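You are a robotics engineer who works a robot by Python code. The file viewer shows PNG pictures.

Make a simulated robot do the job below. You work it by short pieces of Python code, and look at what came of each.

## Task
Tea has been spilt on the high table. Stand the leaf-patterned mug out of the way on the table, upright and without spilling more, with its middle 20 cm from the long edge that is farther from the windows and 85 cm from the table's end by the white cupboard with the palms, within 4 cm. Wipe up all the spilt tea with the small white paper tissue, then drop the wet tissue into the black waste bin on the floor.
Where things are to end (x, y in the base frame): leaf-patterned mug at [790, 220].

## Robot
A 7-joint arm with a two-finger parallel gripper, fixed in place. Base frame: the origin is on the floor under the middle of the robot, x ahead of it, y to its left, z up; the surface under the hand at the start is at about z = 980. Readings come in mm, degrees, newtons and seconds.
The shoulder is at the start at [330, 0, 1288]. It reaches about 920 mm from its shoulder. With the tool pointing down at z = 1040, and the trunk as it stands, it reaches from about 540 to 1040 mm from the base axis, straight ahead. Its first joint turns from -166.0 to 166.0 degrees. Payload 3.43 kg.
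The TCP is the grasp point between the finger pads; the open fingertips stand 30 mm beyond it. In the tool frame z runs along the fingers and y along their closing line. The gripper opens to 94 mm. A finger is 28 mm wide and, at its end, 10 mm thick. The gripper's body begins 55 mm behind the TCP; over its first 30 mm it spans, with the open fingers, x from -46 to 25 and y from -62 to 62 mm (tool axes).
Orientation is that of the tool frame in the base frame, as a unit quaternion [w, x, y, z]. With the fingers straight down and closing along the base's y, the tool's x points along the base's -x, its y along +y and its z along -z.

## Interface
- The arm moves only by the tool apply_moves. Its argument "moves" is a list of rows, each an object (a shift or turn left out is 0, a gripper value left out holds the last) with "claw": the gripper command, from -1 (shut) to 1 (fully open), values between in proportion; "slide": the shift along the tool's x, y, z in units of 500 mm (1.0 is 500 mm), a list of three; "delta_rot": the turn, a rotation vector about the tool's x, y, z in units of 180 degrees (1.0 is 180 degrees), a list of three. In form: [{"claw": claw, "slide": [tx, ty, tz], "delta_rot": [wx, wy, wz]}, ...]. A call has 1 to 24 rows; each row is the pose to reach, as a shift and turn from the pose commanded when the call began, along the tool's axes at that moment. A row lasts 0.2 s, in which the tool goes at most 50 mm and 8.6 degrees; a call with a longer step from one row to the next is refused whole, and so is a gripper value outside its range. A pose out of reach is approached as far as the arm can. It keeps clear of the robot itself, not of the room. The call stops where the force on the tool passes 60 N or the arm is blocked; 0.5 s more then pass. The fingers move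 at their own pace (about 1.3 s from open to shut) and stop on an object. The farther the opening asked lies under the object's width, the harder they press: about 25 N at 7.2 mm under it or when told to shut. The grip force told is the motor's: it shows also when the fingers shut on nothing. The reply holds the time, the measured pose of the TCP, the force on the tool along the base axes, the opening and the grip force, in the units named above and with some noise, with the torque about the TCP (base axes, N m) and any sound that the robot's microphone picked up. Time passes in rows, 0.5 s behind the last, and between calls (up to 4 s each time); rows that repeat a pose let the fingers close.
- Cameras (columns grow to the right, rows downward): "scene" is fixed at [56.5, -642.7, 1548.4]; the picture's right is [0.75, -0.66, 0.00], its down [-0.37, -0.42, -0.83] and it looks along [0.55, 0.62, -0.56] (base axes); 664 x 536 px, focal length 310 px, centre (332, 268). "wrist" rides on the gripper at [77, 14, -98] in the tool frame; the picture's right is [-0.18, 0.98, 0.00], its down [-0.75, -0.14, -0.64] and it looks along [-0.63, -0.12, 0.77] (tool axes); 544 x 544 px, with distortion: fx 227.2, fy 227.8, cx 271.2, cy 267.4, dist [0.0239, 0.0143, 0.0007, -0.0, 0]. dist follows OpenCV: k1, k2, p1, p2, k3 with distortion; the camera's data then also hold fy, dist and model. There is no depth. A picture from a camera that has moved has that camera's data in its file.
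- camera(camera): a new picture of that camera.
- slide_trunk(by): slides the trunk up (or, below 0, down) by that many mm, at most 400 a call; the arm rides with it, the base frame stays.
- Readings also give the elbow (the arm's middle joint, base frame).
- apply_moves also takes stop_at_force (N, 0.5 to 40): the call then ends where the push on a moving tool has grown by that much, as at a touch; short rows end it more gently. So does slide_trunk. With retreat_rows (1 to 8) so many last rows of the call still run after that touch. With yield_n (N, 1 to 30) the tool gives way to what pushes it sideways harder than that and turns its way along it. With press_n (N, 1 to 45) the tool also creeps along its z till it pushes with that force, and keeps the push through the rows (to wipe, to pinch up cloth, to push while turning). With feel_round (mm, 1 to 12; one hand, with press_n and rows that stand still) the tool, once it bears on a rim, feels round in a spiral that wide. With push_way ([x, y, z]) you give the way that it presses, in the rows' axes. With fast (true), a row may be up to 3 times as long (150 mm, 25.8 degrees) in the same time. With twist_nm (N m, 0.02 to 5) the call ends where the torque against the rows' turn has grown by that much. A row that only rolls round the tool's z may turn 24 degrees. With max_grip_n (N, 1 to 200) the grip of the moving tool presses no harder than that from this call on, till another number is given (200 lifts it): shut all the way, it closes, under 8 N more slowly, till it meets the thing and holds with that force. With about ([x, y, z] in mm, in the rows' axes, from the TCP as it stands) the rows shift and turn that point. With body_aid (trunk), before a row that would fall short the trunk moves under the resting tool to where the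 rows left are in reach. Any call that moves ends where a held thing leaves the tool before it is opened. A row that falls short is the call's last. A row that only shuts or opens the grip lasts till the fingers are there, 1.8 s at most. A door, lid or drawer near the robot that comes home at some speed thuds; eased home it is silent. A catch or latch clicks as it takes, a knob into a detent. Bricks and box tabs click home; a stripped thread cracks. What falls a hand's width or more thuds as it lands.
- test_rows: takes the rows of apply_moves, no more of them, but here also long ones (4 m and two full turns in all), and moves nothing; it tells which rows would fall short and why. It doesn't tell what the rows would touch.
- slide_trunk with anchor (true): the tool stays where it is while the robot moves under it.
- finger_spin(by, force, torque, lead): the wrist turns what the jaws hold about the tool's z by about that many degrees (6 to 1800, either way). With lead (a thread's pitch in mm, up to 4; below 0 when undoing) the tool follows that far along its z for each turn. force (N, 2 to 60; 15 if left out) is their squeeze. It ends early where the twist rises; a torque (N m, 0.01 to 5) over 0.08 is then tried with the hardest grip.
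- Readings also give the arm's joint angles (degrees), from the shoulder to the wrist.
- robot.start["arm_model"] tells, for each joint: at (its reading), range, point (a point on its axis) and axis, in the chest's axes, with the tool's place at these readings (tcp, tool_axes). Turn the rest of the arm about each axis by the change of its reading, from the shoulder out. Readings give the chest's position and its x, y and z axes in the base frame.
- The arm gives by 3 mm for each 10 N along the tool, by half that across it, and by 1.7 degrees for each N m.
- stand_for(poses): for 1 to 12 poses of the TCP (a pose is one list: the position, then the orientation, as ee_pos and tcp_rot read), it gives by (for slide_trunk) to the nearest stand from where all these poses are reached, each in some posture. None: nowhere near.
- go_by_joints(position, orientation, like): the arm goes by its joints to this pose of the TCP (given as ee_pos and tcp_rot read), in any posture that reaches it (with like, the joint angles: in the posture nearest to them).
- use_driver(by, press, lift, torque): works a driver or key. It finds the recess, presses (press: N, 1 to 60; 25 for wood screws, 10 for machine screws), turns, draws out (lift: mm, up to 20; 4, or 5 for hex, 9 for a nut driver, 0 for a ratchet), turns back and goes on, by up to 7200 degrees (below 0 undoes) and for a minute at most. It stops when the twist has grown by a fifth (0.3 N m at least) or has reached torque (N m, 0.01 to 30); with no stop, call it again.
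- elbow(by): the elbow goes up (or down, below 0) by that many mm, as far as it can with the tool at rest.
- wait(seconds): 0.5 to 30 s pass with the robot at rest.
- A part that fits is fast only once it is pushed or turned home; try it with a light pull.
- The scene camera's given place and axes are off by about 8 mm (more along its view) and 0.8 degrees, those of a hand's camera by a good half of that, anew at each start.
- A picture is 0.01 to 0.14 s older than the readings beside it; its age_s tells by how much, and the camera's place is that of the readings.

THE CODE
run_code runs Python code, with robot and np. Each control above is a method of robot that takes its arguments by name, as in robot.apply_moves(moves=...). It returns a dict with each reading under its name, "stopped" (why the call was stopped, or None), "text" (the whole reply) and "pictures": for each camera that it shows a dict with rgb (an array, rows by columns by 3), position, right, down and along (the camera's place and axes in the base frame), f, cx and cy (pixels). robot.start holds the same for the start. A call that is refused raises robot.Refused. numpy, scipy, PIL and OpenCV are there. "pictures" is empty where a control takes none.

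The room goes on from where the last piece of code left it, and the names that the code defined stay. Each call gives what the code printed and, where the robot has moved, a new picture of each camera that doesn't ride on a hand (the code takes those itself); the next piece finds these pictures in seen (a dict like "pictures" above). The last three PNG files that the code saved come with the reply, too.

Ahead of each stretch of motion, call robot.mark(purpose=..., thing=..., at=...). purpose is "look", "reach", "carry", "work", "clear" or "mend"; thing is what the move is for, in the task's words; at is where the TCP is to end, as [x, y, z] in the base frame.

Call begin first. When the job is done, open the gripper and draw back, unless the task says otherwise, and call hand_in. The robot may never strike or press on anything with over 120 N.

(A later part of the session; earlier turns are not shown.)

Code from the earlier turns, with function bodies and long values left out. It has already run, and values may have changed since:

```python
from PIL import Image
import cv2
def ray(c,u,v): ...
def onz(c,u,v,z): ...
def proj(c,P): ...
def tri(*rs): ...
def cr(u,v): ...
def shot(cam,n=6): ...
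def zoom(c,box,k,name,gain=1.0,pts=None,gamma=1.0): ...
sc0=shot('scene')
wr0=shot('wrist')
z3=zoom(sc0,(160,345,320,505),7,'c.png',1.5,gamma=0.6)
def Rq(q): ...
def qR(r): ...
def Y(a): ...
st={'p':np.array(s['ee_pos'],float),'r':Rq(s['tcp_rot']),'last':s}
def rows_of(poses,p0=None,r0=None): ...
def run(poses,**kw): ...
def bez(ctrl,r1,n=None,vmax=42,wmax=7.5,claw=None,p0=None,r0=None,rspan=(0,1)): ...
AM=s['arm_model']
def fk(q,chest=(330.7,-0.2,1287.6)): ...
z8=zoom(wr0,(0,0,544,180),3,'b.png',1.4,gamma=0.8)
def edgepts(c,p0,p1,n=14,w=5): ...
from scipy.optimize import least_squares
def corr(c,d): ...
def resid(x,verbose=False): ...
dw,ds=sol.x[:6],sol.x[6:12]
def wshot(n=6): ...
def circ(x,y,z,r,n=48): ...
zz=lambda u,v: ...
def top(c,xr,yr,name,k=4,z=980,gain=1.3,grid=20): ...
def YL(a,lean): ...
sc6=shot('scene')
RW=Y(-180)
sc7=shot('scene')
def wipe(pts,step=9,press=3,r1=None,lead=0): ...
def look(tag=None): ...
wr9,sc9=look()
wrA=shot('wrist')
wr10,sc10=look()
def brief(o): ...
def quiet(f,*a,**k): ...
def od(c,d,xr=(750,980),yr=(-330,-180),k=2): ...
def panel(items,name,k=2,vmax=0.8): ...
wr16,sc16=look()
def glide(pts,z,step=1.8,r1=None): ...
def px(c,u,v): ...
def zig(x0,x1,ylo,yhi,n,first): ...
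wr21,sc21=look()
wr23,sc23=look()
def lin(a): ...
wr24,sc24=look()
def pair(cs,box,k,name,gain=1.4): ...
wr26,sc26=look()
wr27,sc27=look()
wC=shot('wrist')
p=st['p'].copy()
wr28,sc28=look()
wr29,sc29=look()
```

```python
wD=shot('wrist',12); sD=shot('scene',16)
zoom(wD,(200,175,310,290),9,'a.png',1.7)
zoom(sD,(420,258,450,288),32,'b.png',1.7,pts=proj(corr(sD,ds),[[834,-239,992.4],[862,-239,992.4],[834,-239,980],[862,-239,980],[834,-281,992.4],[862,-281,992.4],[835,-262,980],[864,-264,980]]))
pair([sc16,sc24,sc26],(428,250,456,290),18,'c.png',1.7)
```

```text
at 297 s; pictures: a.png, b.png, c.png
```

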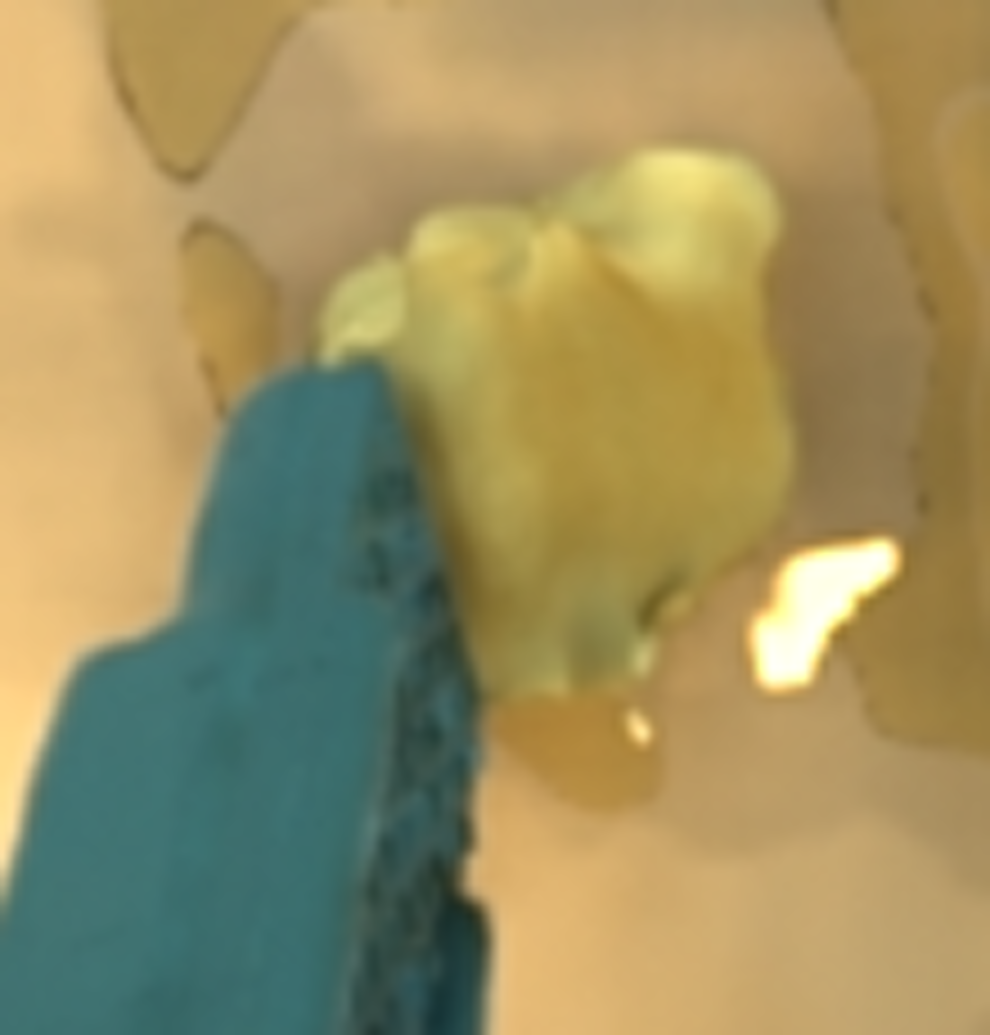

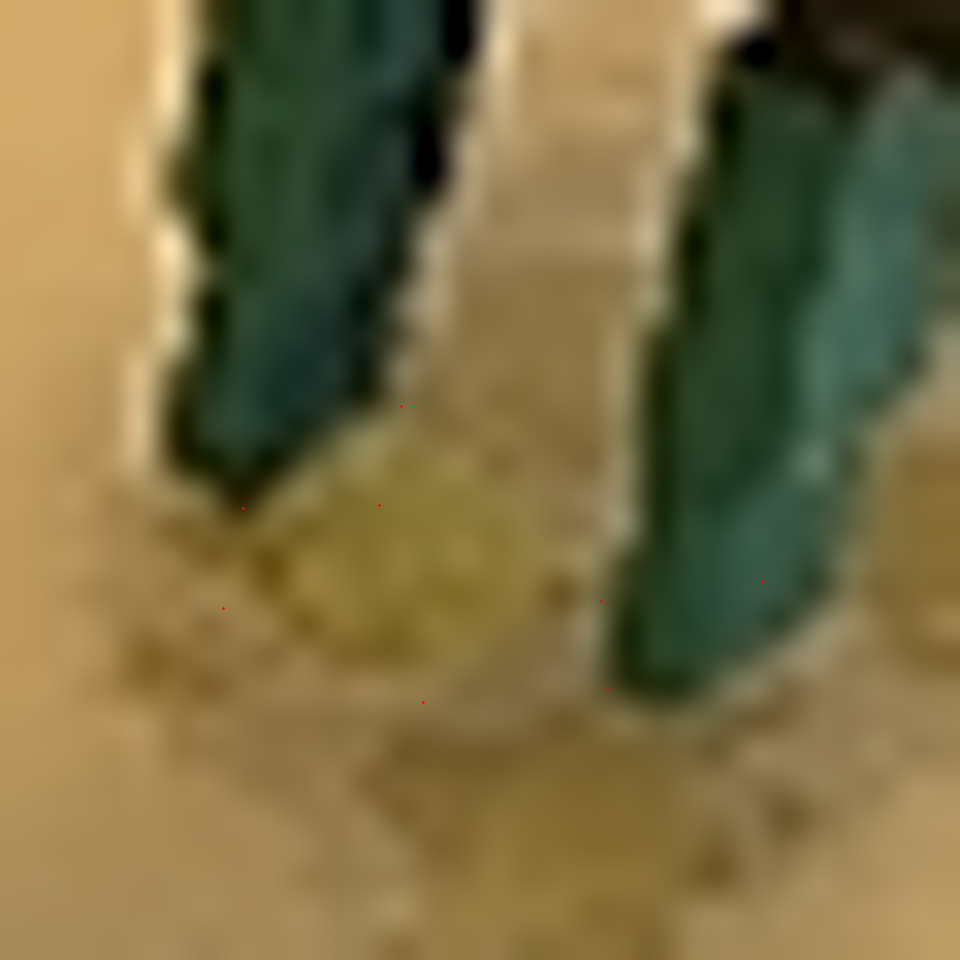

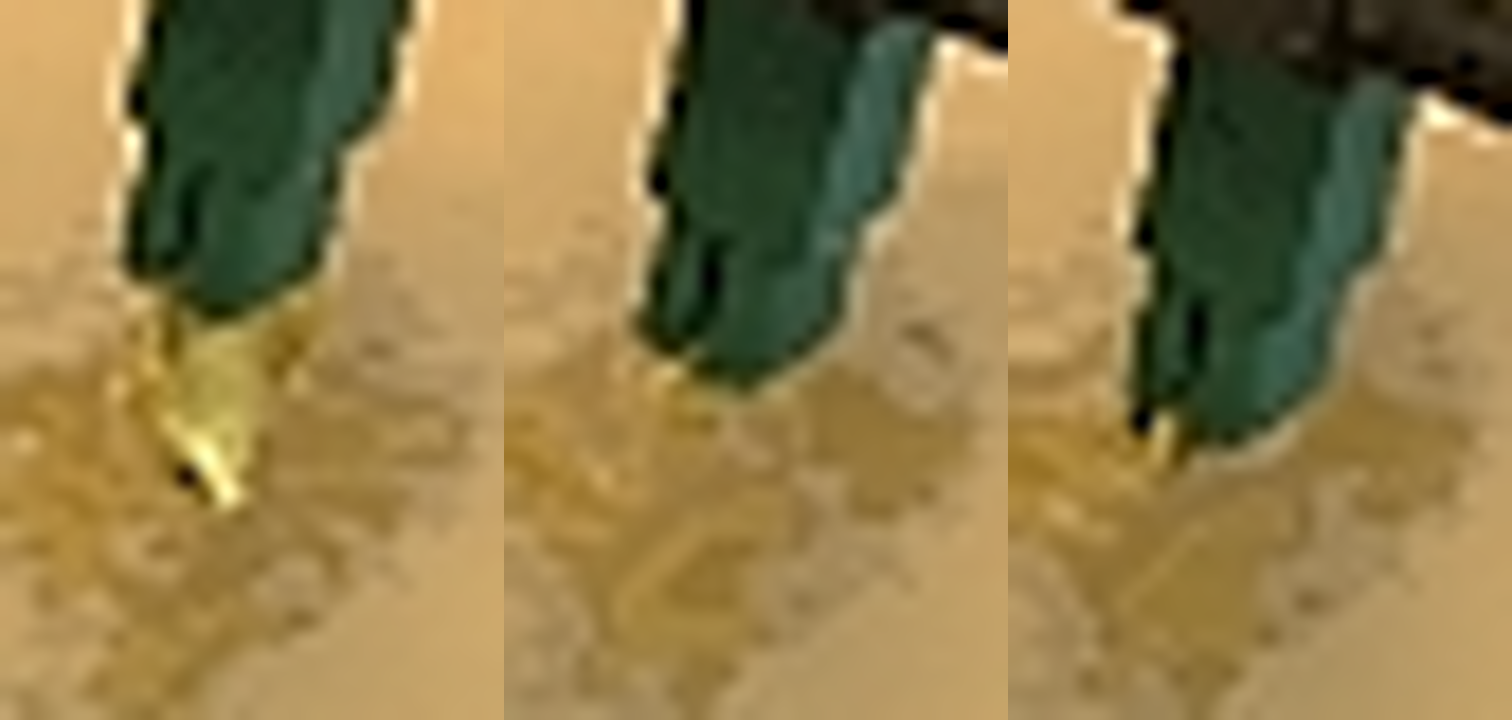

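```python
robot.mark(purpose='mend',thing='small white paper tissue',at=[849,-251,1010])
o=quiet(run,[([849,-253,1020],RW,-0.1),([849,-251.5,1015],RW,-0.1),([849,-251.5,1011.5],RW,-0.1)])
o=quiet(run,[(st['p'],RW,-0.1)]*3+[(st['p'],RW,-1)]*3,press_n=3,max_grip_n=3)
print(o['text'])
wr30,sc30=look()
zoom(sc30,(410,245,465,300),18,'b.png',1.6);
```

```text
{'clock': 298.2, 'ee_pos': [848.9, -250.5, 1012.5], 'wrist_force': [-0.9, 0.6, 3.9], 'grip_width': 42.7, 'stopped': None, 'elbow': [539.6, -305.0, 1331.8], 'joint angles': [60.2, 99.4, -117.8, 71.0, -70.9, 67.3, 4.6]}
{'clock': 302.5, 'ee_pos': [849.1, -250.7, 1012.4], 'wrist_force': [0.4, 1.1, 3.0], 'grip_width': 2.3, 'stopped': None, 'elbow': [542.7, -302.6, 1333.0], 'joint angles': [60.1, 99.3, -117.8, 70.7, -70.7, 67.6, 4.4]}
clock: 302.5
ee_pos: [849.1, -250.7, 1012.4]
tcp_rot: [-0.001, 1.0, 0.001, 0.0]
wrist_force: [0.4, 1.1, 3.0]
mean force: [-0.08, 0.78, 2.45]
torque: [0.02, 0.03, 0.0]
grip_width: 2.3
finger_force: 3.9
joint angles: [60.1, 99.3, -117.8, 70.7, -70.7, 67.6, 4.4]
elbow: [542.7, -302.6, 1333.0]
joints allow a turn about the tool's z of: [180.0, -170.0]
trunk travel left (down, up): [-483.0, 127.0]
chest position: [330.3, 0.1, 1287.5]
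chest axes: [[1.0, 0.0, -0.0001], [0.0, 1.0, 0.0], [0.0001, 0.0, 1.0]]
at 303 s; pictures: scene, a.png, c.png, b.png
```

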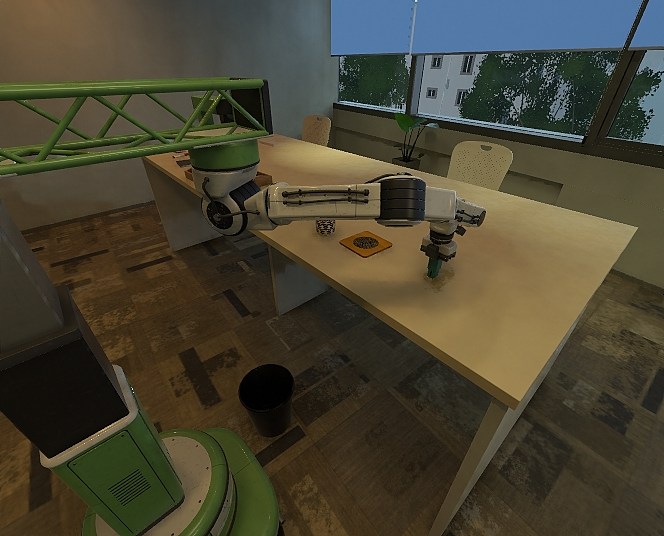

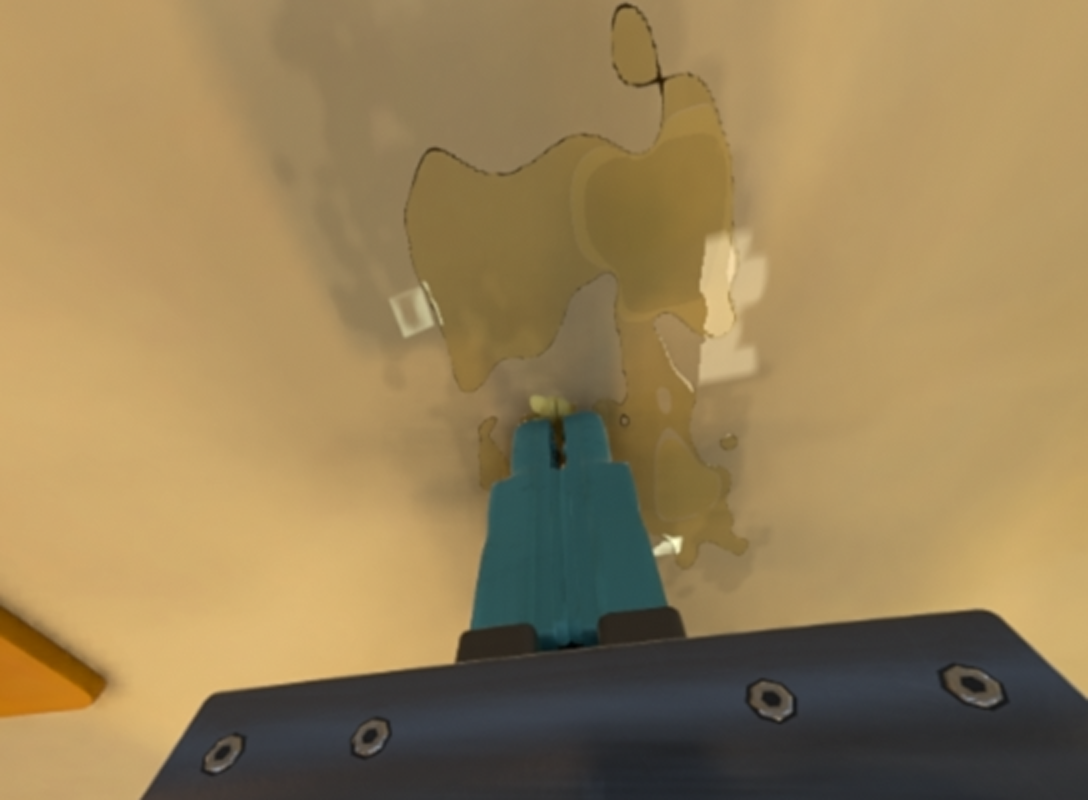

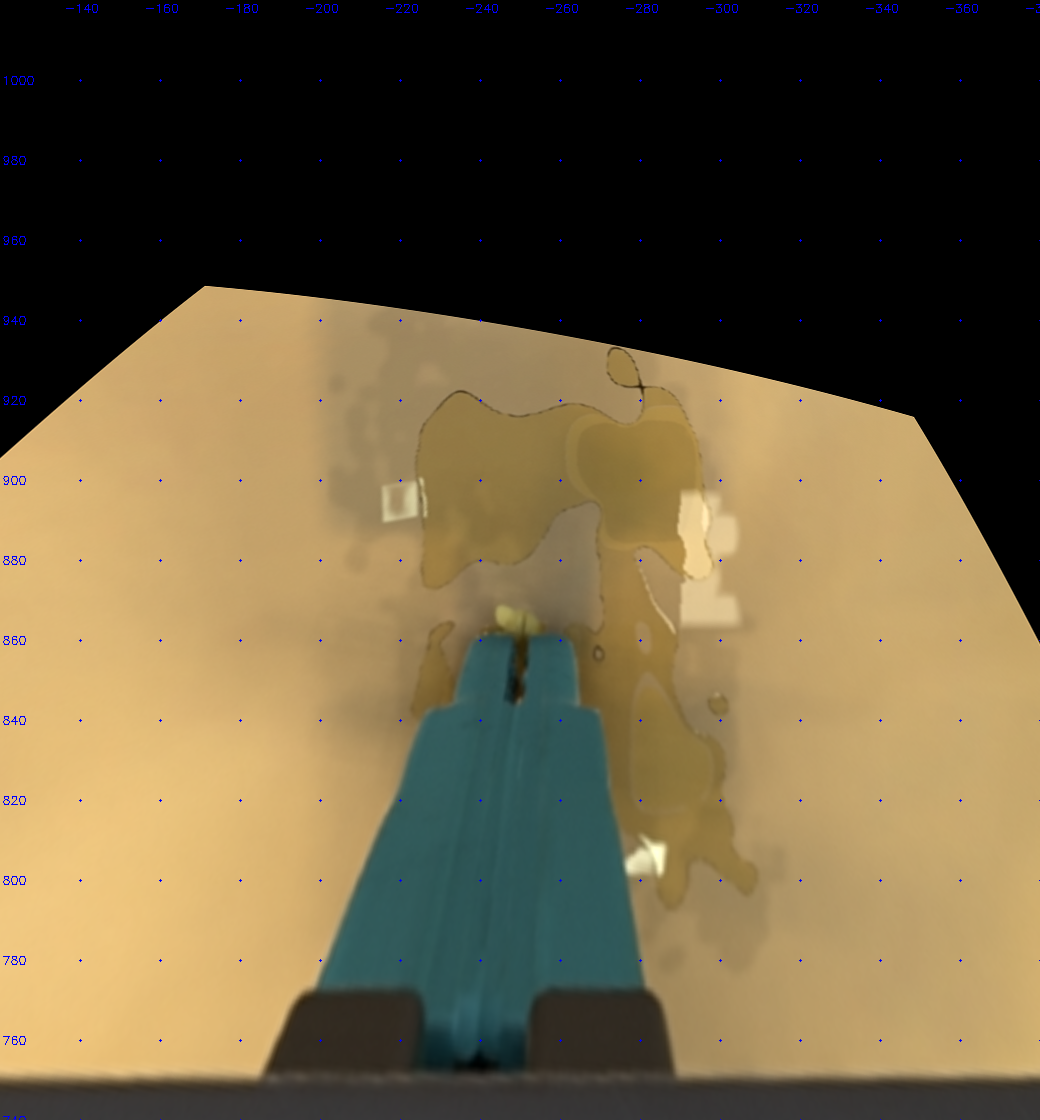

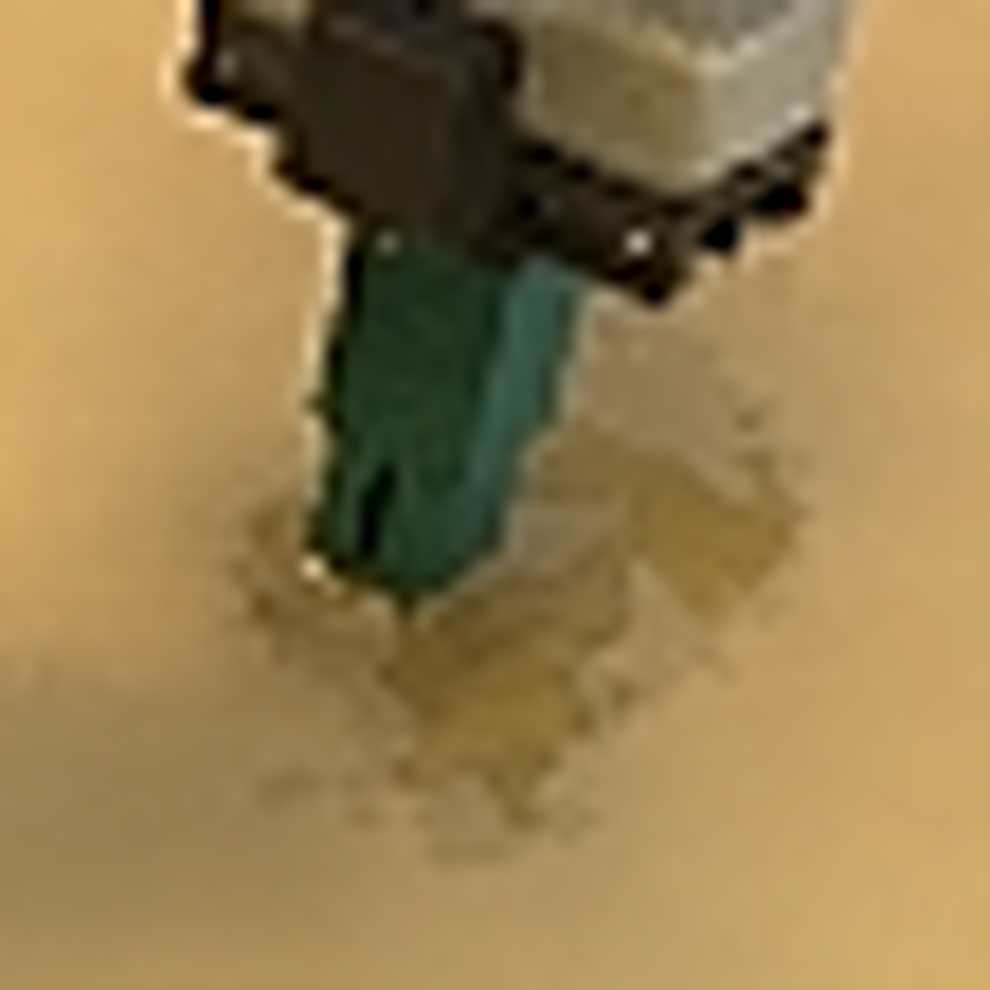

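```python
S0=corr(sc0,ds);W0=corr(wr0,dw)
bs=[z3(*p) for p in [(548,320),(575,235),(660,160),(775,128),(880,165),(940,255),(915,355),(830,435),(710,475),(600,440)]]
bw=[z8(*p) for p in [(690,10),(694,80),(720,160),(770,210),(815,222),(865,203),(915,130),(938,50)]]
f=lambda x:np.array([np.linalg.norm(onz(c,*p,x[2])[:2]-x[:2])-x[3] for c,ps in ((S0,bs),(W0,bw)) for p in ps])
b=least_squares(f,[430,220,290,120]); print('bin',b.x,f(b.x))
BX,BY=b.x[:2]
for z in (600,550,500,470,440):
    t=robot.test_rows(moves=rows_of([([849,-251,1070],RW),([470,-200,1060],RW),([430,-100,750],RW),([BX,BY,z],RW)])); print(z,t)
```

```text
bin [427.5 241.8 282.2 131.2] [-2.9  0.2  1.2  4.  -1.1  2.7  1.4 -0.3  3.5  0.5 -2.8 -1.5  1.1 -1.3 -1.3 -1.8 -3.4  1.7]
600 {'stopped': None, 'text': 'would fall short: row 4 (row 4: joint 3 at its end (1 is at the shoulder); short by 342.0 mm and 0.0 degrees; another posture of the arm reaches the last pose; with body_aid the robot looks for a place from which the rows are in reach)', 'would fall short': 'row 4 (row 4: joint 3 at its end (1 is at the shoulder); short by 342.0 mm and 0.0 degrees; another posture of the arm reaches the last pose; with body_aid the robot looks for a place from which the rows are in reach)', 'pictures': {}}
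550 {'stopped': None, 'text': 'would fall short: row 4 (row 4: joint 3 at its end (1 is at the shoulder); short by 366.0 mm and 0.0 degrees; another posture of the arm reaches the last pose; with body_aid the robot looks for a place from which the rows are in reach)', 'would fall short': 'row 4 (row 4: joint 3 at its end (1 is at the shoulder); short by 366.0 mm and 0.0 degrees; another posture of the arm reaches the last pose; with body_aid the robot looks for a place from which the rows are in reach)', 'pictures': {}}
500 {'stopped': None, 'text': 'would fall short: row 4 (row 4: joint 3 at its end (1 is at the shoulder); short by 393.0 mm and 0.0 degrees; another posture of the arm reaches the last pose; with body_aid the robot looks for a place from which the rows are in reach)', 'would fall short': 'row 4 (row 4: joint 3 at its end (1 is at the shoulder); short by 393.0 mm and 0.0 degrees; another posture of the arm reaches the last pose; with body_aid the robot looks for a place from which the rows are in reach)', 'pictures': {}}
470 {'stopped': None, 'text': 'would fall short: row 4 (row 4: joint 3 at its end (1 is at the shoulder); short by 411.0 mm and 0.0 degrees; another posture of the arm reaches the last pose; with body_aid the robot looks for a place from which the rows are in reach)', 'would fall short': 'row 4 (row 4: joint 3 at its end (1 is at the shoulder); short by 411.0 mm and 0.0 degrees; another posture of the arm reaches the last pose; with body_aid the robot looks for a place from which the rows are in reach)', 'pictures': {}}
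440 {'stopped': None, 'text': 'would fall short: row 4 (row 4: joint 3 at its end (1 is at the shoulder); short by 430.0 mm and 0.0 degrees; another posture of the arm reaches the last pose; with body_aid the robot looks for a place from which the rows are in reach)', 'would fall short': 'row 4 (row 4: joint 3 at its end (1 is at the shoulder); short by 430.0 mm and 0.0 degrees; another posture of the arm reaches the last pose; with body_aid the robot looks for a place from which the rows are in reach)', 'pictures': {}}
at 303 s; pictures: scene
```

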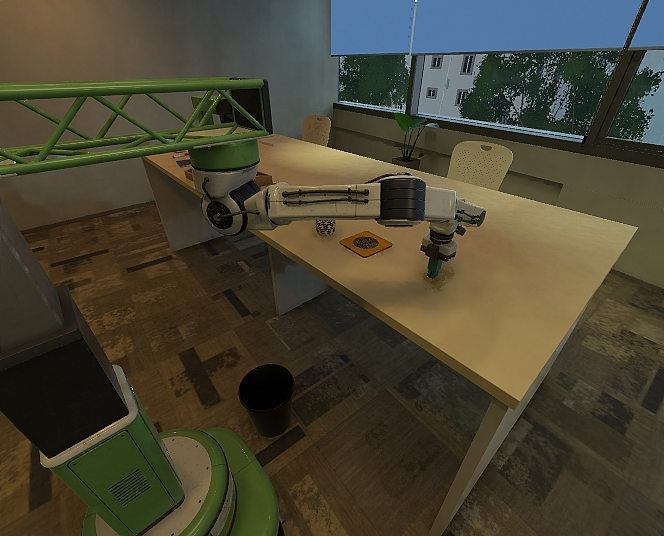

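```python
LIM=np.array(AM['range'])
def ik(p,r,q0,j3=None,w=0.02):
    def f(q):
        P,Rr,_=fk(q); e=[P-p,np.degrees((Rr*r.inv()).as_rotvec())*3,w*(q-q0)]
        if j3 is not None: e.append([2*(q[2]-j3)])
        return np.concatenate(e)
    q0=np.clip(np.array(q0,float),LIM[:,0]+.1,LIM[:,1]-.1)
    q=least_squares(f,q0,bounds=(LIM[:,0],LIM[:,1])).x
    return q,np.linalg.norm(fk(q)[0]-p)
def clear(q):
    P,_,pts=fk(q); S=np.concatenate([np.linspace(a,b,20) for a,b in [(pts[1],pts[3]),(pts[3],pts[5]),(pts[5],pts[6])]])
    dt=np.hypot(np.clip(592-S[:,0],0,None),np.clip(np.abs(S[:,2]-960)-20,0,None)).min()
    dm=np.hypot(np.clip(np.linalg.norm(S[:,:2]-[791,220],axis=1)-42,0,None),np.clip(S[:,2]-1080,0,None)).min()
    return round(dt),round(dm)
qn=np.array(st['last']['joint angles'])
for j3 in (-140,-120,-100):
    q=qn.copy(); print('j3',j3)
    for p,yw in [([849,-251,1070],-180),([720,-130,1080],-180),([600,0,1070],-170),([500,130,1040],-160),([435,230,950],-150),([BX,BY,850],-150),([BX,BY,750],-150),([BX,BY,650],-150),([BX,BY,560],-150),([BX,BY,500],-150),([BX,BY,450],-150)]:
        q,e=ik(np.array(p,float),Y(yw),q,j3); print(np.array(p),q,round(e),fk(q)[2][3],clear(q))
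for yw in (-180,-150,-120,-90):
  for z in (650,550,480):
    print(yw,z,robot.test_rows(moves=rows_of([([849,-251,1070],RW),([600,0,1070],Y((yw-180)/2)),([500,130,1040],Y(yw)),([435,230,950],Y(yw)),([BX,BY,800],Y(yw)),([BX,BY,z],Y(yw))]))['text'])
```

```text
j3 -140
[ 849 -251 1070] [  53.3  116.9 -140.    75.   -43.    57.1   -5.6] 0 [ 555.3 -261.5 1430.4] (225, 450)
[ 720 -130 1080] [  61.8  124.  -128.4  108.6  -57.3   49.9   21. ] 13 [ 507.6 -269.1 1476. ] (223, 342)
[ 600    0 1070] [  53.2  124.  -122.3  133.5  -76.2   45.7   52.8] 20 [ 546.8 -236.5 1478.7] (205, 265)
[ 500  130 1040] [  10.6  124.  -127.9  143.5  -93.    41.2  101.3] 16 [ 650.9  -29.9 1476.3] (199, 269)
[435 230 950] [ -28.8  115.9 -140.   134.1 -106.    37.   128.7] 0 [ 622.2  187.9 1423.9] (189, 301)
[427.5 241.8 850. ] [ -27.3   95.5 -140.   123.3 -117.9   46.4  129.3] 0 [ 650.1  191.5 1294.6] (165, 219)
[427.5 241.8 750. ] [ -21.2   77.5 -140.   109.8 -126.1   50.9  120. ] 0 [ 653.7  150.7 1179.5] (98, 149)
[427.5 241.8 650. ] [ -17.1   62.3 -140.    92.3 -130.8   48.8  108.5] 0 [ 624.6  115.6 1090.2] (46, 155)
[427.5 241.8 560. ] [ -19.5   50.9 -140.    71.5 -129.4   40.2   98.7] 0 [ 576.7  112.5 1031.6] (39, 198)
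[427.5 241.8 500. ] [ -26.4   43.2 -140.    52.2 -120.    30.6   88.8] 0 [528.5 124.9 997.8] (66, 237)
[427.5 241.8 450. ] [ -36.7   33.6 -140.    27.5  -91.4   20.8   63.3] 0 [461.2 127.4 962.8] (131, 301)
j3 -120
[ 849 -251 1070] [  60.1  107.2 -120.    72.5  -62.8   68.5    2.5] 0 [ 538.3 -296.  1379.5] (225, 450)
[ 720 -130 1080] [  66.4  121.4 -120.   111.   -65.8   54.2   28.1] 0 [ 490.9 -286.6 1464.9] (235, 343)
[ 600    0 1070] [  56.3  124.  -116.3  136.   -79.5   49.    57.3] 4 [ 534.1 -245.4 1481.6] (221, 276)
[ 500  130 1040] [  16.1  122.3 -120.   145.6  -93.6   47.2  102.1] 0 [ 650.4  -58.6 1470.3] (216, 279)
[435 230 950] [  -8.6   95.5 -120.   134.2 -107.9   64.9  115.3] 0 [ 692.6   87.1 1304.7] (189, 238)
[427.5 241.8 850. ] [   0.2   68.9 -120.   124.1 -124.7   79.4  102.9] 0 [ 669.8   31.  1136.6] (124, 186)
[427.5 241.8 750. ] [  24.1   40.5 -121.5  112.7 -146.1   89.2   73.9] 1 [549.9 -63.6 993.1] (44, 286)
[427.5 241.8 650. ] [  23.8   34.5 -124.5   94.5 -150.4   76.5   67.8] 4 [519.4 -49.8 970.2] (73, 295)
[427.5 241.8 560. ] [  23.1   26.3 -122.2   74.8 -154.6   63.4   59.6] 3 [477.4 -28.5 946.3] (115, 309)
[427.5 241.8 500. ] [  -0.    29.2 -120.    55.7 -144.    46.1   66.8] 0 [495.3  32.3 955. ] (97, 297)
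[427.5 241.8 450. ] [ -27.3   28.8 -120.    28.8 -116.8   27.9   60.5] 0 [459.7 103.1 953.7] (132, 307)
j3 -100
[ 849 -251 1070] [  63.7   95.1 -100.    71.3  -81.9   82.2    6.6] 0 [ 527.6 -315.7 1314.2] (225, 450)
[ 720 -130 1080] [  72.8  101.4 -100.   110.   -82.4   76.8   35.3] 0 [ 473.4 -338.1 1355. ] (235, 343)
[ 600    0 1070] [  63.5  103.2 -100.   136.4  -87.9   73.6   61.5] 0 [ 525.5 -308.3 1366.4] (225, 279)
[ 500  130 1040] [  29.1   90.5 -100.   145.7  -98.    83.9   97. ] 0 [ 672.6 -148.6 1284.8] (216, 279)
[435 230 950] [  10.7   56.3 -100.   135.5 -121.   107.1   93.1] 0 [ 637.   -20.3 1076.5] (97, 229)
[427.5 241.8 850. ] [  24.5   34.5 -107.3  125.3 -143.8  112.1   70. ] 8 [527.9 -51.  975.7] (64, 290)
[427.5 241.8 750. ] [  24.    34.5 -115.   109.3 -147.    97.4   67.3] 15 [524.1 -49.2 973. ] (68, 285)
[427.5 241.8 650. ] [  23.2   28.  -116.    89.7 -152.1   84.6   59.6] 18 [490.5 -32.2 952.6] (101, 293)
[427.5 241.8 560. ] [  22.    18.  -108.6   68.5 -159.7   70.5   48.3] 18 [439.4  -5.9 931.3] (153, 307)
[427.5 241.8 500. ] [  20.5   12.8 -102.2   55.1 -164.    56.    42.4] 8 [412.9   8.1 924.3] (180, 317)
[427.5 241.8 450. ] [ -16.8   22.  -100.    32.  -139.8   34.8   52.8] 0 [446.9  73.5 941.4] (145, 317)
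-180 650 every row is in reach
-180 550 every row is in reach
-180 480 every row is in reach
-150 650 every row is in reach
-150 550 every row is in reach
-150 480 every row is in reach
-120 650 every row is in reach
-120 550 every row is in reach
-120 480 every row is in reach
-90 650 every row is in reach
-90 550 every row is in reach
-90 480 every row is in reach
at 303 s; pictures: scene
```

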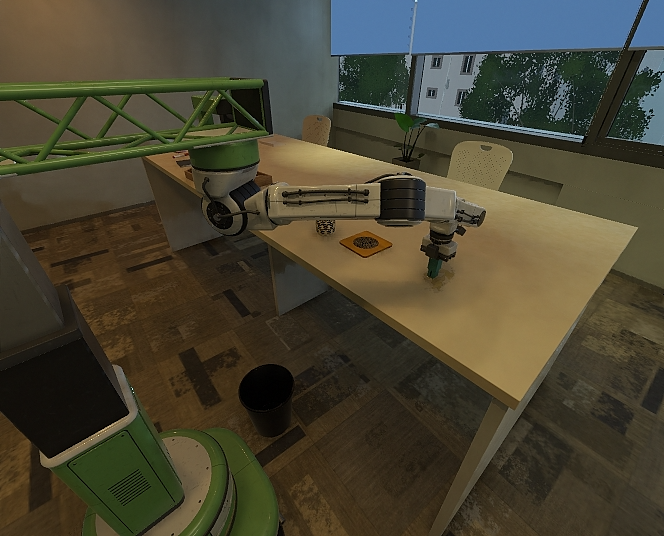

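```python
def toolclear(q):
    P,Rr,_=fk(q); B=P+Rr.apply([[x,y,z] for x in(-50,105) for y in(-62,62) for z in(-130,-55)]+[[0,0,30]])
    return np.hypot(np.clip(592-B[:,0],0,None),np.clip(np.abs(B[:,2]-960)-20,0,None)).min()
def jeval(qa,qb):
    Q=np.linspace(qa,qb,25); F=[fk(q) for q in Q]; P=np.array([f[0] for f in F]); d=P[-1]-P[0]; d/=np.linalg.norm(d)
    return dict(dev=round(np.linalg.norm(np.cross(P-P[0],d),axis=1).max()),sink=round(P[-1,2]-P[:,2].min()),arm=min(clear(q)[0] for q in Q),tool=round(min(toolclear(q) for q in Q)),tilt=round(max(np.degrees(np.arccos(min(1,-f[1].as_matrix()[2,2]))) for f in F)),xr=(round(P[:,0].min()),round(P[:,0].max())))
for A,j3a in [([420,-260,1050],-110),([420,-240,900],-110),([420,-240,900],-130)]:
    q=qn.copy()
    for t in np.linspace(0,1,6): q,e=ik(np.array([849,-251,1070])*(1-t)+np.array(A)*t,RW,q,-118*(1-t)+j3a*t)
    qa=q; print('A',A,qa,round(e),fk(qa)[2][3],clear(qa))
    for j3 in (-100,-80,-60,-40):
      for zb in (520,):
        for q0 in ([30,15,j3,65,-160,65,40],[30,15,j3,65,20,-65,-140]):
          for yw in (-180,):
            qb,e=ik(np.array([BX,BY,zb]),Y(yw),q0,j3)
            print('   ',qb,round(e),fk(qb)[2][3],jeval(qa,qb))
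```

```text
A [420, -260, 1050] [ 130.1  111.9 -110.   135.2  -87.6   60.8    0.6] 0 [ 132.2 -289.9 1414. ] (268, 513)
    [  21.3   14.  -104.1   59.4 -163.1   61.4   73.8] 13 [419.2   4.1 925.7] {'dev': 355, 'sink': 0, 'arm': 0, 'tool': 0, 'tilt': 18, 'xr': (420, 779)}
    [  23.6   -2.9  -98.7   57.4   -2.6  -65.  -103.5] 21 [322.7  43.6 917.6] {'dev': 539, 'sink': 0, 'arm': 0, 'tool': 0, 'tilt': 82, 'xr': (420, 952)}
    [   9.1   10.9  -84.7   53.5 -164.    62.6   66.5] 22 [409.   25.  924.2] {'dev': 419, 'sink': 0, 'arm': 0, 'tool': 0, 'tilt': 25, 'xr': (420, 845)}
    [  22.3  -14.   -75.9   59.5  -16.9  -61.4 -117.5] 13 [269.2  64.3 925.7] {'dev': 564, 'sink': 0, 'arm': 0, 'tool': 0, 'tilt': 93, 'xr': (420, 972)}
    [  -3.6    9.1  -65.    48.8 -164.    62.3   59. ] 29 [402.3  38.3 924. ] {'dev': 484, 'sink': 0, 'arm': 0, 'tool': 0, 'tilt': 32, 'xr': (420, 904)}
    [  10.6  -17.6  -60.    66.   -17.9  -58.2 -122.1] 0 [243.7  49.1 928.6] {'dev': 592, 'sink': 0, 'arm': 0, 'tool': 0, 'tilt': 101, 'xr': (420, 978)}
    [ -13.7    6.5  -44.7   46.5 -164.    61.1   48.9] 33 [390.5  41.6 922.2] {'dev': 542, 'sink': 0, 'arm': 0, 'tool': 0, 'tilt': 41, 'xr': (420, 949)}
    [ -29.    -9.9  -40.    68.3   -7.2  -60.9 -107.9] 0 [287.7   3.7 917.4] {'dev': 684, 'sink': 0, 'arm': 0, 'tool': 0, 'tilt': 109, 'xr': (420, 982)}
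A [420, -240, 900] [ 145.    61.1 -110.   130.6 -124.3   95.   -10.7] 0 [  89.9 -212.1 1097.2] (181, 513)
    [  21.3   14.  -104.1   59.4 -163.1   61.4   73.8] 13 [419.2   4.1 925.7] {'dev': 266, 'sink': 0, 'arm': 0, 'tool': 0, 'tilt': 6, 'xr': (420, 691)}
    [  23.6   -2.9  -98.7   57.4   -2.6  -65.  -103.5] 21 [322.7  43.6 917.6] {'dev': 511, 'sink': 0, 'arm': 0, 'tool': 0, 'tilt': 86, 'xr': (420, 890)}
    [   9.1   10.9  -84.7   53.5 -164.    62.6   66.5] 22 [409.   25.  924.2] {'dev': 312, 'sink': 0, 'arm': 0, 'tool': 0, 'tilt': 9, 'xr': (420, 739)}
    [  22.3  -14.   -75.9   59.5  -16.9  -61.4 -117.5] 13 [269.2  64.3 925.7] {'dev': 537, 'sink': 0, 'arm': 0, 'tool': 0, 'tilt': 92, 'xr': (420, 916)}
    [  -3.6    9.1  -65.    48.8 -164.    62.3   59. ] 29 [402.3  38.3 924. ] {'dev': 359, 'sink': 0, 'arm': 0, 'tool': 0, 'tilt': 13, 'xr': (420, 785)}
    [  10.6  -17.6  -60.    66.   -17.9  -58.2 -122.1] 0 [243.7  49.1 928.6] {'dev': 563, 'sink': 0, 'arm': 0, 'tool': 0, 'tilt': 98, 'xr': (420, 920)}
    [ -13.7    6.5  -44.7   46.5 -164.    61.1   48.9] 33 [390.5  41.6 922.2] {'dev': 403, 'sink': 0, 'arm': 0, 'tool': 0, 'tilt': 18, 'xr': (420, 827)}
    [ -29.    -9.9  -40.    68.3   -7.2  -60.9 -107.9] 0 [287.7   3.7 917.4] {'dev': 628, 'sink': 0, 'arm': 0, 'tool': 0, 'tilt': 104, 'xr': (420, 920)}
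A [420, -240, 900] [ 119.6   95.7 -130.   129.4 -113.4   56.2   14.9] 0 [ 171.7 -337.5 1300.4] (181, 513)
    [  21.3   14.  -104.1   59.4 -163.1   61.4   73.8] 13 [419.2   4.1 925.7] {'dev': 297, 'sink': 0, 'arm': 0, 'tool': 0, 'tilt': 15, 'xr': (420, 723)}
    [  23.6   -2.9  -98.7   57.4   -2.6  -65.  -103.5] 21 [322.7  43.6 917.6] {'dev': 508, 'sink': 0, 'arm': 0, 'tool': 0, 'tilt': 76, 'xr': (420, 894)}
    [   9.1   10.9  -84.7   53.5 -164.    62.6   66.5] 22 [409.   25.  924.2] {'dev': 364, 'sink': 0, 'arm': 0, 'tool': 0, 'tilt': 20, 'xr': (420, 789)}
    [  22.3  -14.   -75.9   59.5  -16.9  -61.4 -117.5] 13 [269.2  64.3 925.7] {'dev': 558, 'sink': 0, 'arm': 0, 'tool': 0, 'tilt': 86, 'xr': (420, 929)}
    [  -3.6    9.1  -65.    48.8 -164.    62.3   59. ] 29 [402.3  38.3 924. ] {'dev': 431, 'sink': 0, 'arm': 0, 'tool': 0, 'tilt': 26, 'xr': (420, 849)}
    [  10.6  -17.6  -60.    66.   -17.9  -58.2 -122.1] 0 [243.7  49.1 928.6] {'dev': 601, 'sink': 0, 'arm': 0, 'tool': 0, 'tilt': 94, 'xr': (420, 936)}
    [ -13.7    6.5  -44.7   46.5 -164.    61.1   48.9] 33 [390.5  41.6 922.2] {'dev': 495, 'sink': 0, 'arm': 0, 'tool': 0, 'tilt': 33, 'xr': (420, 899)}
    [ -29.    -9.9  -40.    68.3   -7.2  -60.9 -107.9] 0 [287.7   3.7 917.4] {'dev': 686, 'sink': 0, 'arm': 0, 'tool': 0, 'tilt': 101, 'xr': (420, 923)}
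at 303 s; pictures: none, as the robot has not moved
```

```python
robot.mark(purpose='carry',thing='wet tissue',at=[415,255,780])
o=quiet(run,bez([[849,-251,1070],[815,-240,1085]],RW,vmax=24,claw=-1))
wr31,sc31=look()
zoom(sc31,(405,240,465,300),16,'b.png',1.6);
```

```text
{'clock': 304.0, 'ee_pos': [814.6, -238.8, 1082.8], 'wrist_force': [-0.1, -0.3, -1.3], 'grip_width': 2.3, 'stopped': None, 'elbow': [503.7, -317.8, 1385.9], 'joint angles': [66.1, 107.5, -113.6, 81.8, -68.1, 70.5, 8.1]}
at 304 s; pictures: scene, a.png, c.png, b.png
```

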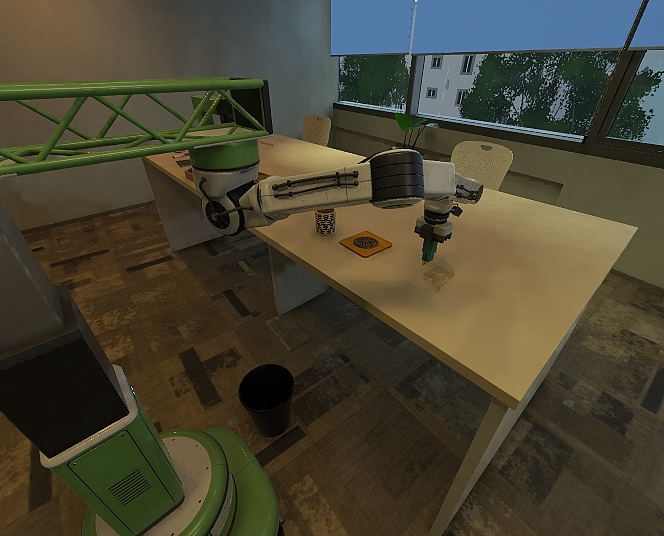

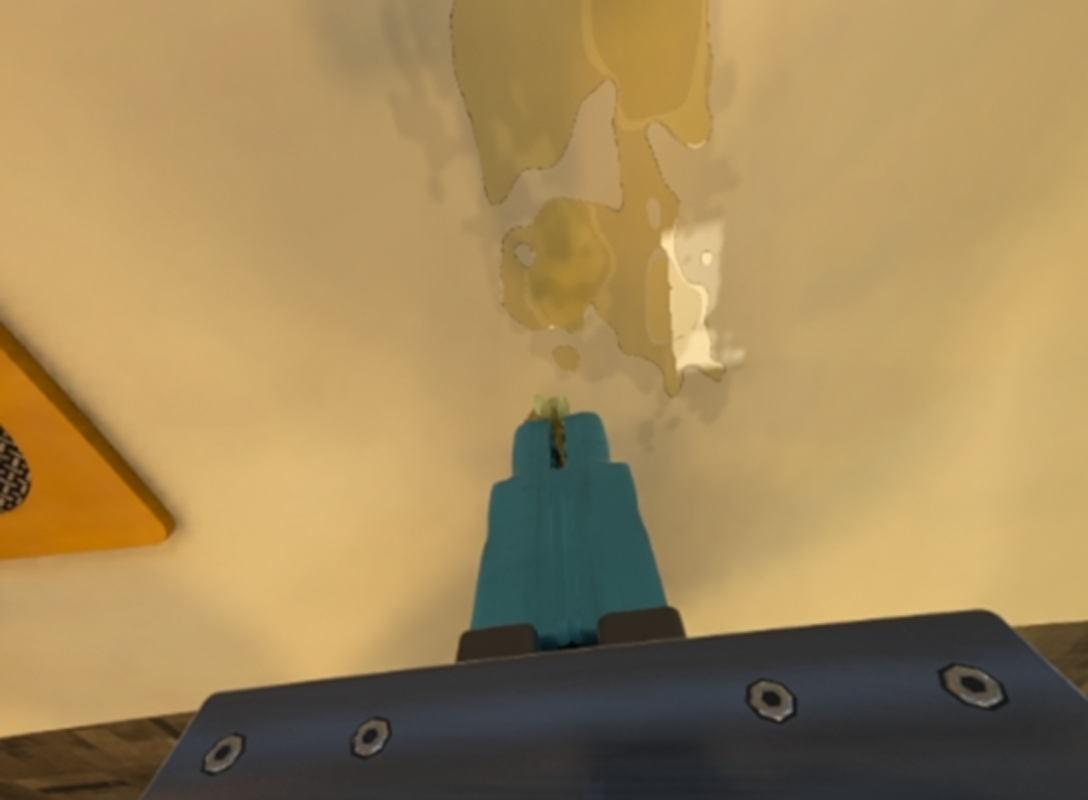

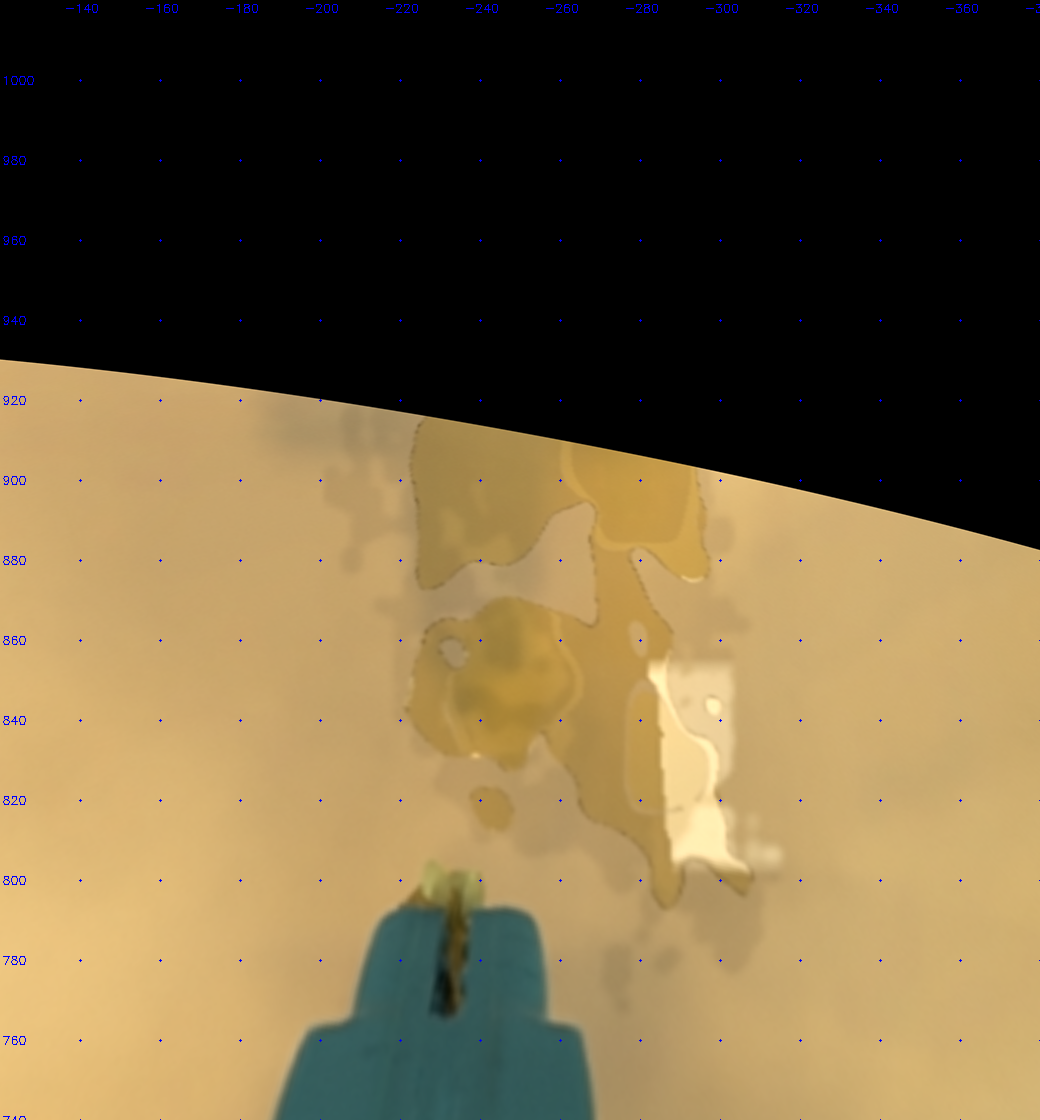

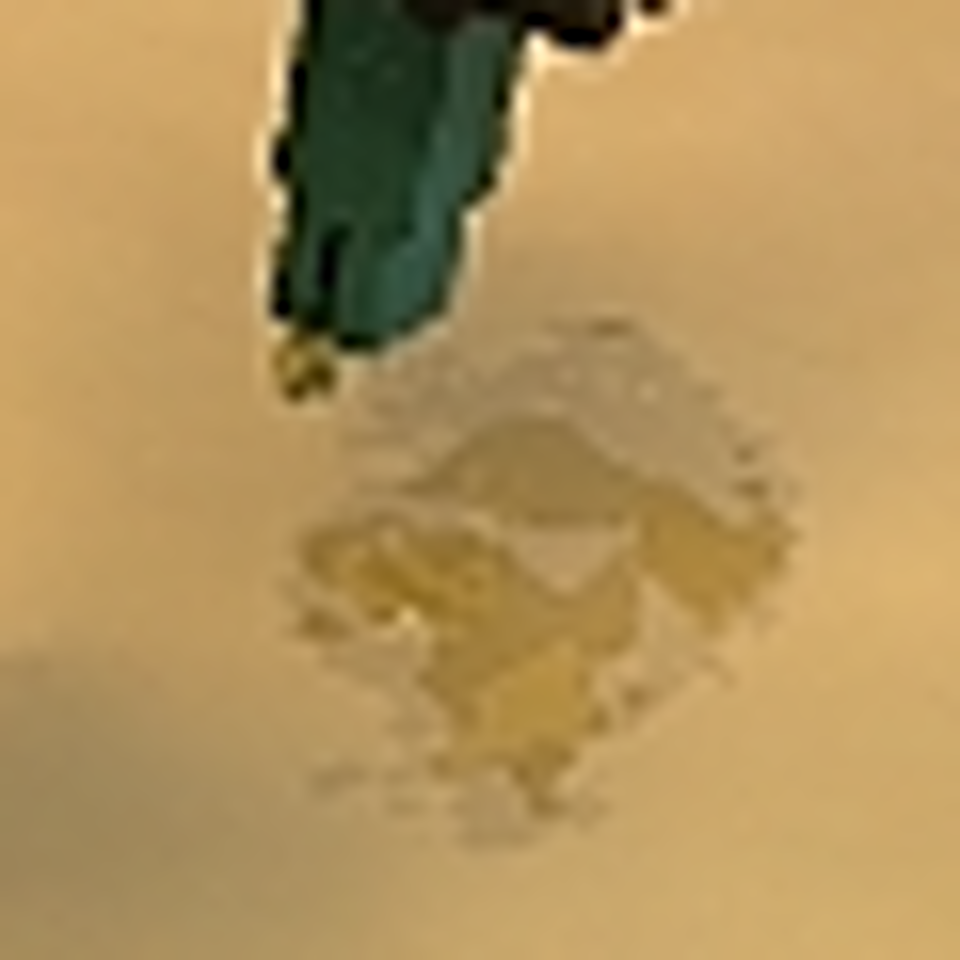

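```python
from scipy.ndimage import gaussian_filter
def amount(c,d):
    im=top(corr(c,d),(770,970),(-330,-190),None,k=2); L=lin(gaussian_filter(im,(2,2,0)))
    fing=(im[...,0]<im[...,1]*1.02)|(im[...,0]<60); fing=cv2.dilate(fing.astype(np.uint8),np.ones((15,15)))>0
    out=[]
    yy,xx=np.mgrid[:im.shape[0],:im.shape[1]]; A=np.stack([np.ones_like(xx),xx,yy,xx*xx,yy*yy,xx*yy],-1)/1.
    border=((xx<40)|(xx>245)|(yy<25)|(yy>365))&~fing
    ms=[]
    for a,b in ((1,2),(0,1)):
        m=np.log(L[...,a]/L[...,b]); m=m-A@np.linalg.lstsq(A[border],m[border],rcond=None)[0]; ms.append(m)
    mask=(ms[0]>0.15)&~fing
    print('area',mask.sum()/4,'sumGB',round(ms[0][mask].sum()/4),'sumRG',round(ms[1][mask].sum()/4),'p90',np.percentile(ms[0][mask],90).round(2),np.percentile(ms[1][mask],90).round(3),'hidden',fing[60:360,60:230].sum()/4)
    return np.r_[np.clip(im*1.3,0,255).astype(np.uint8),cv2.applyColorMap((np.clip(ms[0]/2.5,0,1)*255*~fing).astype(np.uint8),cv2.COLORMAP_TURBO)[...,::-1]]
Image.fromarray(np.concatenate([amount(c,ds) for c in (sc6,sc7,sc21,sc23,sc31)],1)).save('a.png')
```

```text
area 7569.75 sumGB 12609 sumRG 2523 p90 3.41 0.483 hidden 0.0
area 6373.5 sumGB 8723 sumRG 1466 p90 2.68 0.364 hidden 521.25
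area 7634.25 sumGB 2442 sumRG 306 p90 0.46 0.068 hidden 319.25
area 4334.75 sumGB 1448 sumRG 113 p90 0.5 0.06 hidden 1696.25
area 6243.75 sumGB 2429 sumRG 422 p90 0.58 0.102 hidden 0.0
at 304 s; pictures: a.png
```

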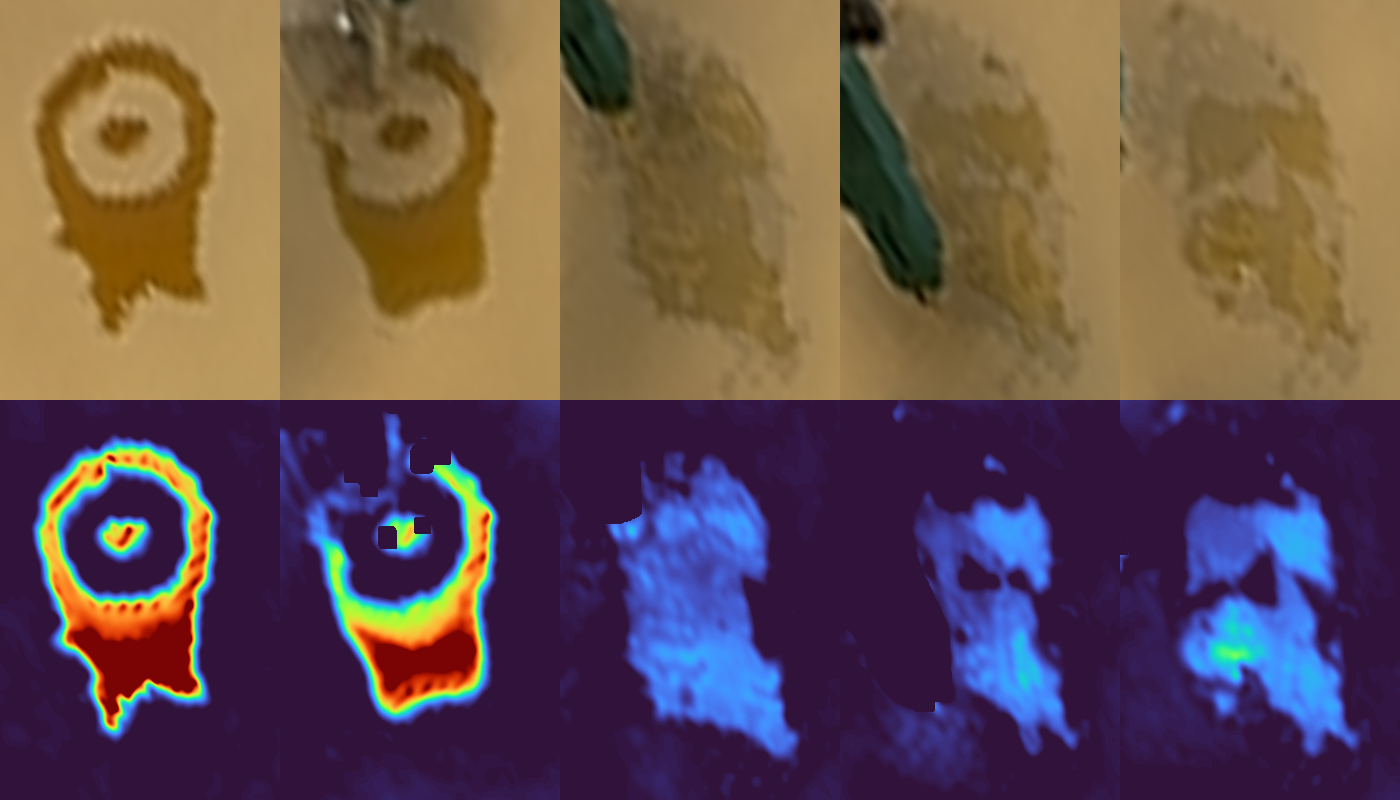

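```python
for c in (wr9,wrA,wr10):
    f=lambda p:lin(top(corr(c,dw),(p[0]-2,p[0]+2),(p[1]-2,p[1]+2),None,k=2)).mean((0,1))
    g=lambda p:float(np.log(f(p)[1]/f(p)[2]))
    print([round(g(p)-g((925,-310)),2) for p in [(920,-280),(935,-275),(905,-290),(928,-256)]])
robot.mark(purpose='work',thing='spilt tea',at=[865,-260,1013])
cx,cy=865,-262
th=np.linspace(0,4*2*np.pi,41); k=1-0.8*th/th[-1]
sp=np.c_[cx-62*k*np.cos(th),cy-42*k*np.sin(th)]
o=quiet(run,bez([[805,-245,1050],[803,-258,1013]],RW,vmax=24,claw=-1),max_grip_n=10)
for ch in (sp[1:21],sp[21:]):
    o=quiet(run,[([q[0],q[1],st['p'][2]],RW,-1) for q in ch],press_n=2)
    if o['stopped']: break
robot.mark(purpose='carry',thing='wet tissue',at=[415,255,780])
o=quiet(run,bez([[st['p'][0],st['p'][1],1070],[815,-240,1085]],RW,vmax=24,claw=-1))
wr32,sc32=look()
Image.fromarray(np.concatenate([amount(c,ds) for c in (sc31,sc32)],1)).save('b.png')
```

```text
[0.44, 0.45, 0.46, 0.77]
[0.39, 0.41, 0.41, 0.8]
[0.3, 0.32, 0.31, 0.82]
{'clock': 305.2, 'ee_pos': [802.0, -256.7, 1011.6], 'wrist_force': [-0.5, 1.0, 2.3], 'grip_width': 2.0, 'stopped': None, 'elbow': [509.9, -327.2, 1346.0], 'joint angles': [66.9, 101.5, -117.7, 80.9, -72.9, 65.1, 7.4]}
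{'clock': 306.7, 'ee_pos': [836.9, -296.2, 1012.7], 'wrist_force': [0.0, 0.0, -0.3], 'grip_width': 2.0, 'stopped': 'stopped in row 4: the force on the tool passed its limit at 76 N (the readings are from after the stop); the commanded pose is now the measured one', 'elbow': [524.2, -317.1, 1325.5], 'joint angles': [63.7, 98.5, -117.3, 67.9, -70.7, 68.3, -1.6]}
{'clock': 308.5, 'ee_pos': [814.5, -239.9, 1085.5], 'wrist_force': [0.0, 0.2, -1.2], 'grip_width': 2.0, 'stopped': None, 'elbow': [506.4, -312.9, 1389.5], 'joint angles': [65.9, 107.3, -113.2, 81.3, -68.1, 71.3, 8.2]}
area 6243.75 sumGB 2429 sumRG 422 p90 0.58 0.102 hidden 0.0
area 5921.5 sumGB 2313 sumRG 375 p90 0.63 0.103 hidden 0.0
at 309 s; hardest force stop 76 N; pictures: scene, a.png, c.png, b.png
```

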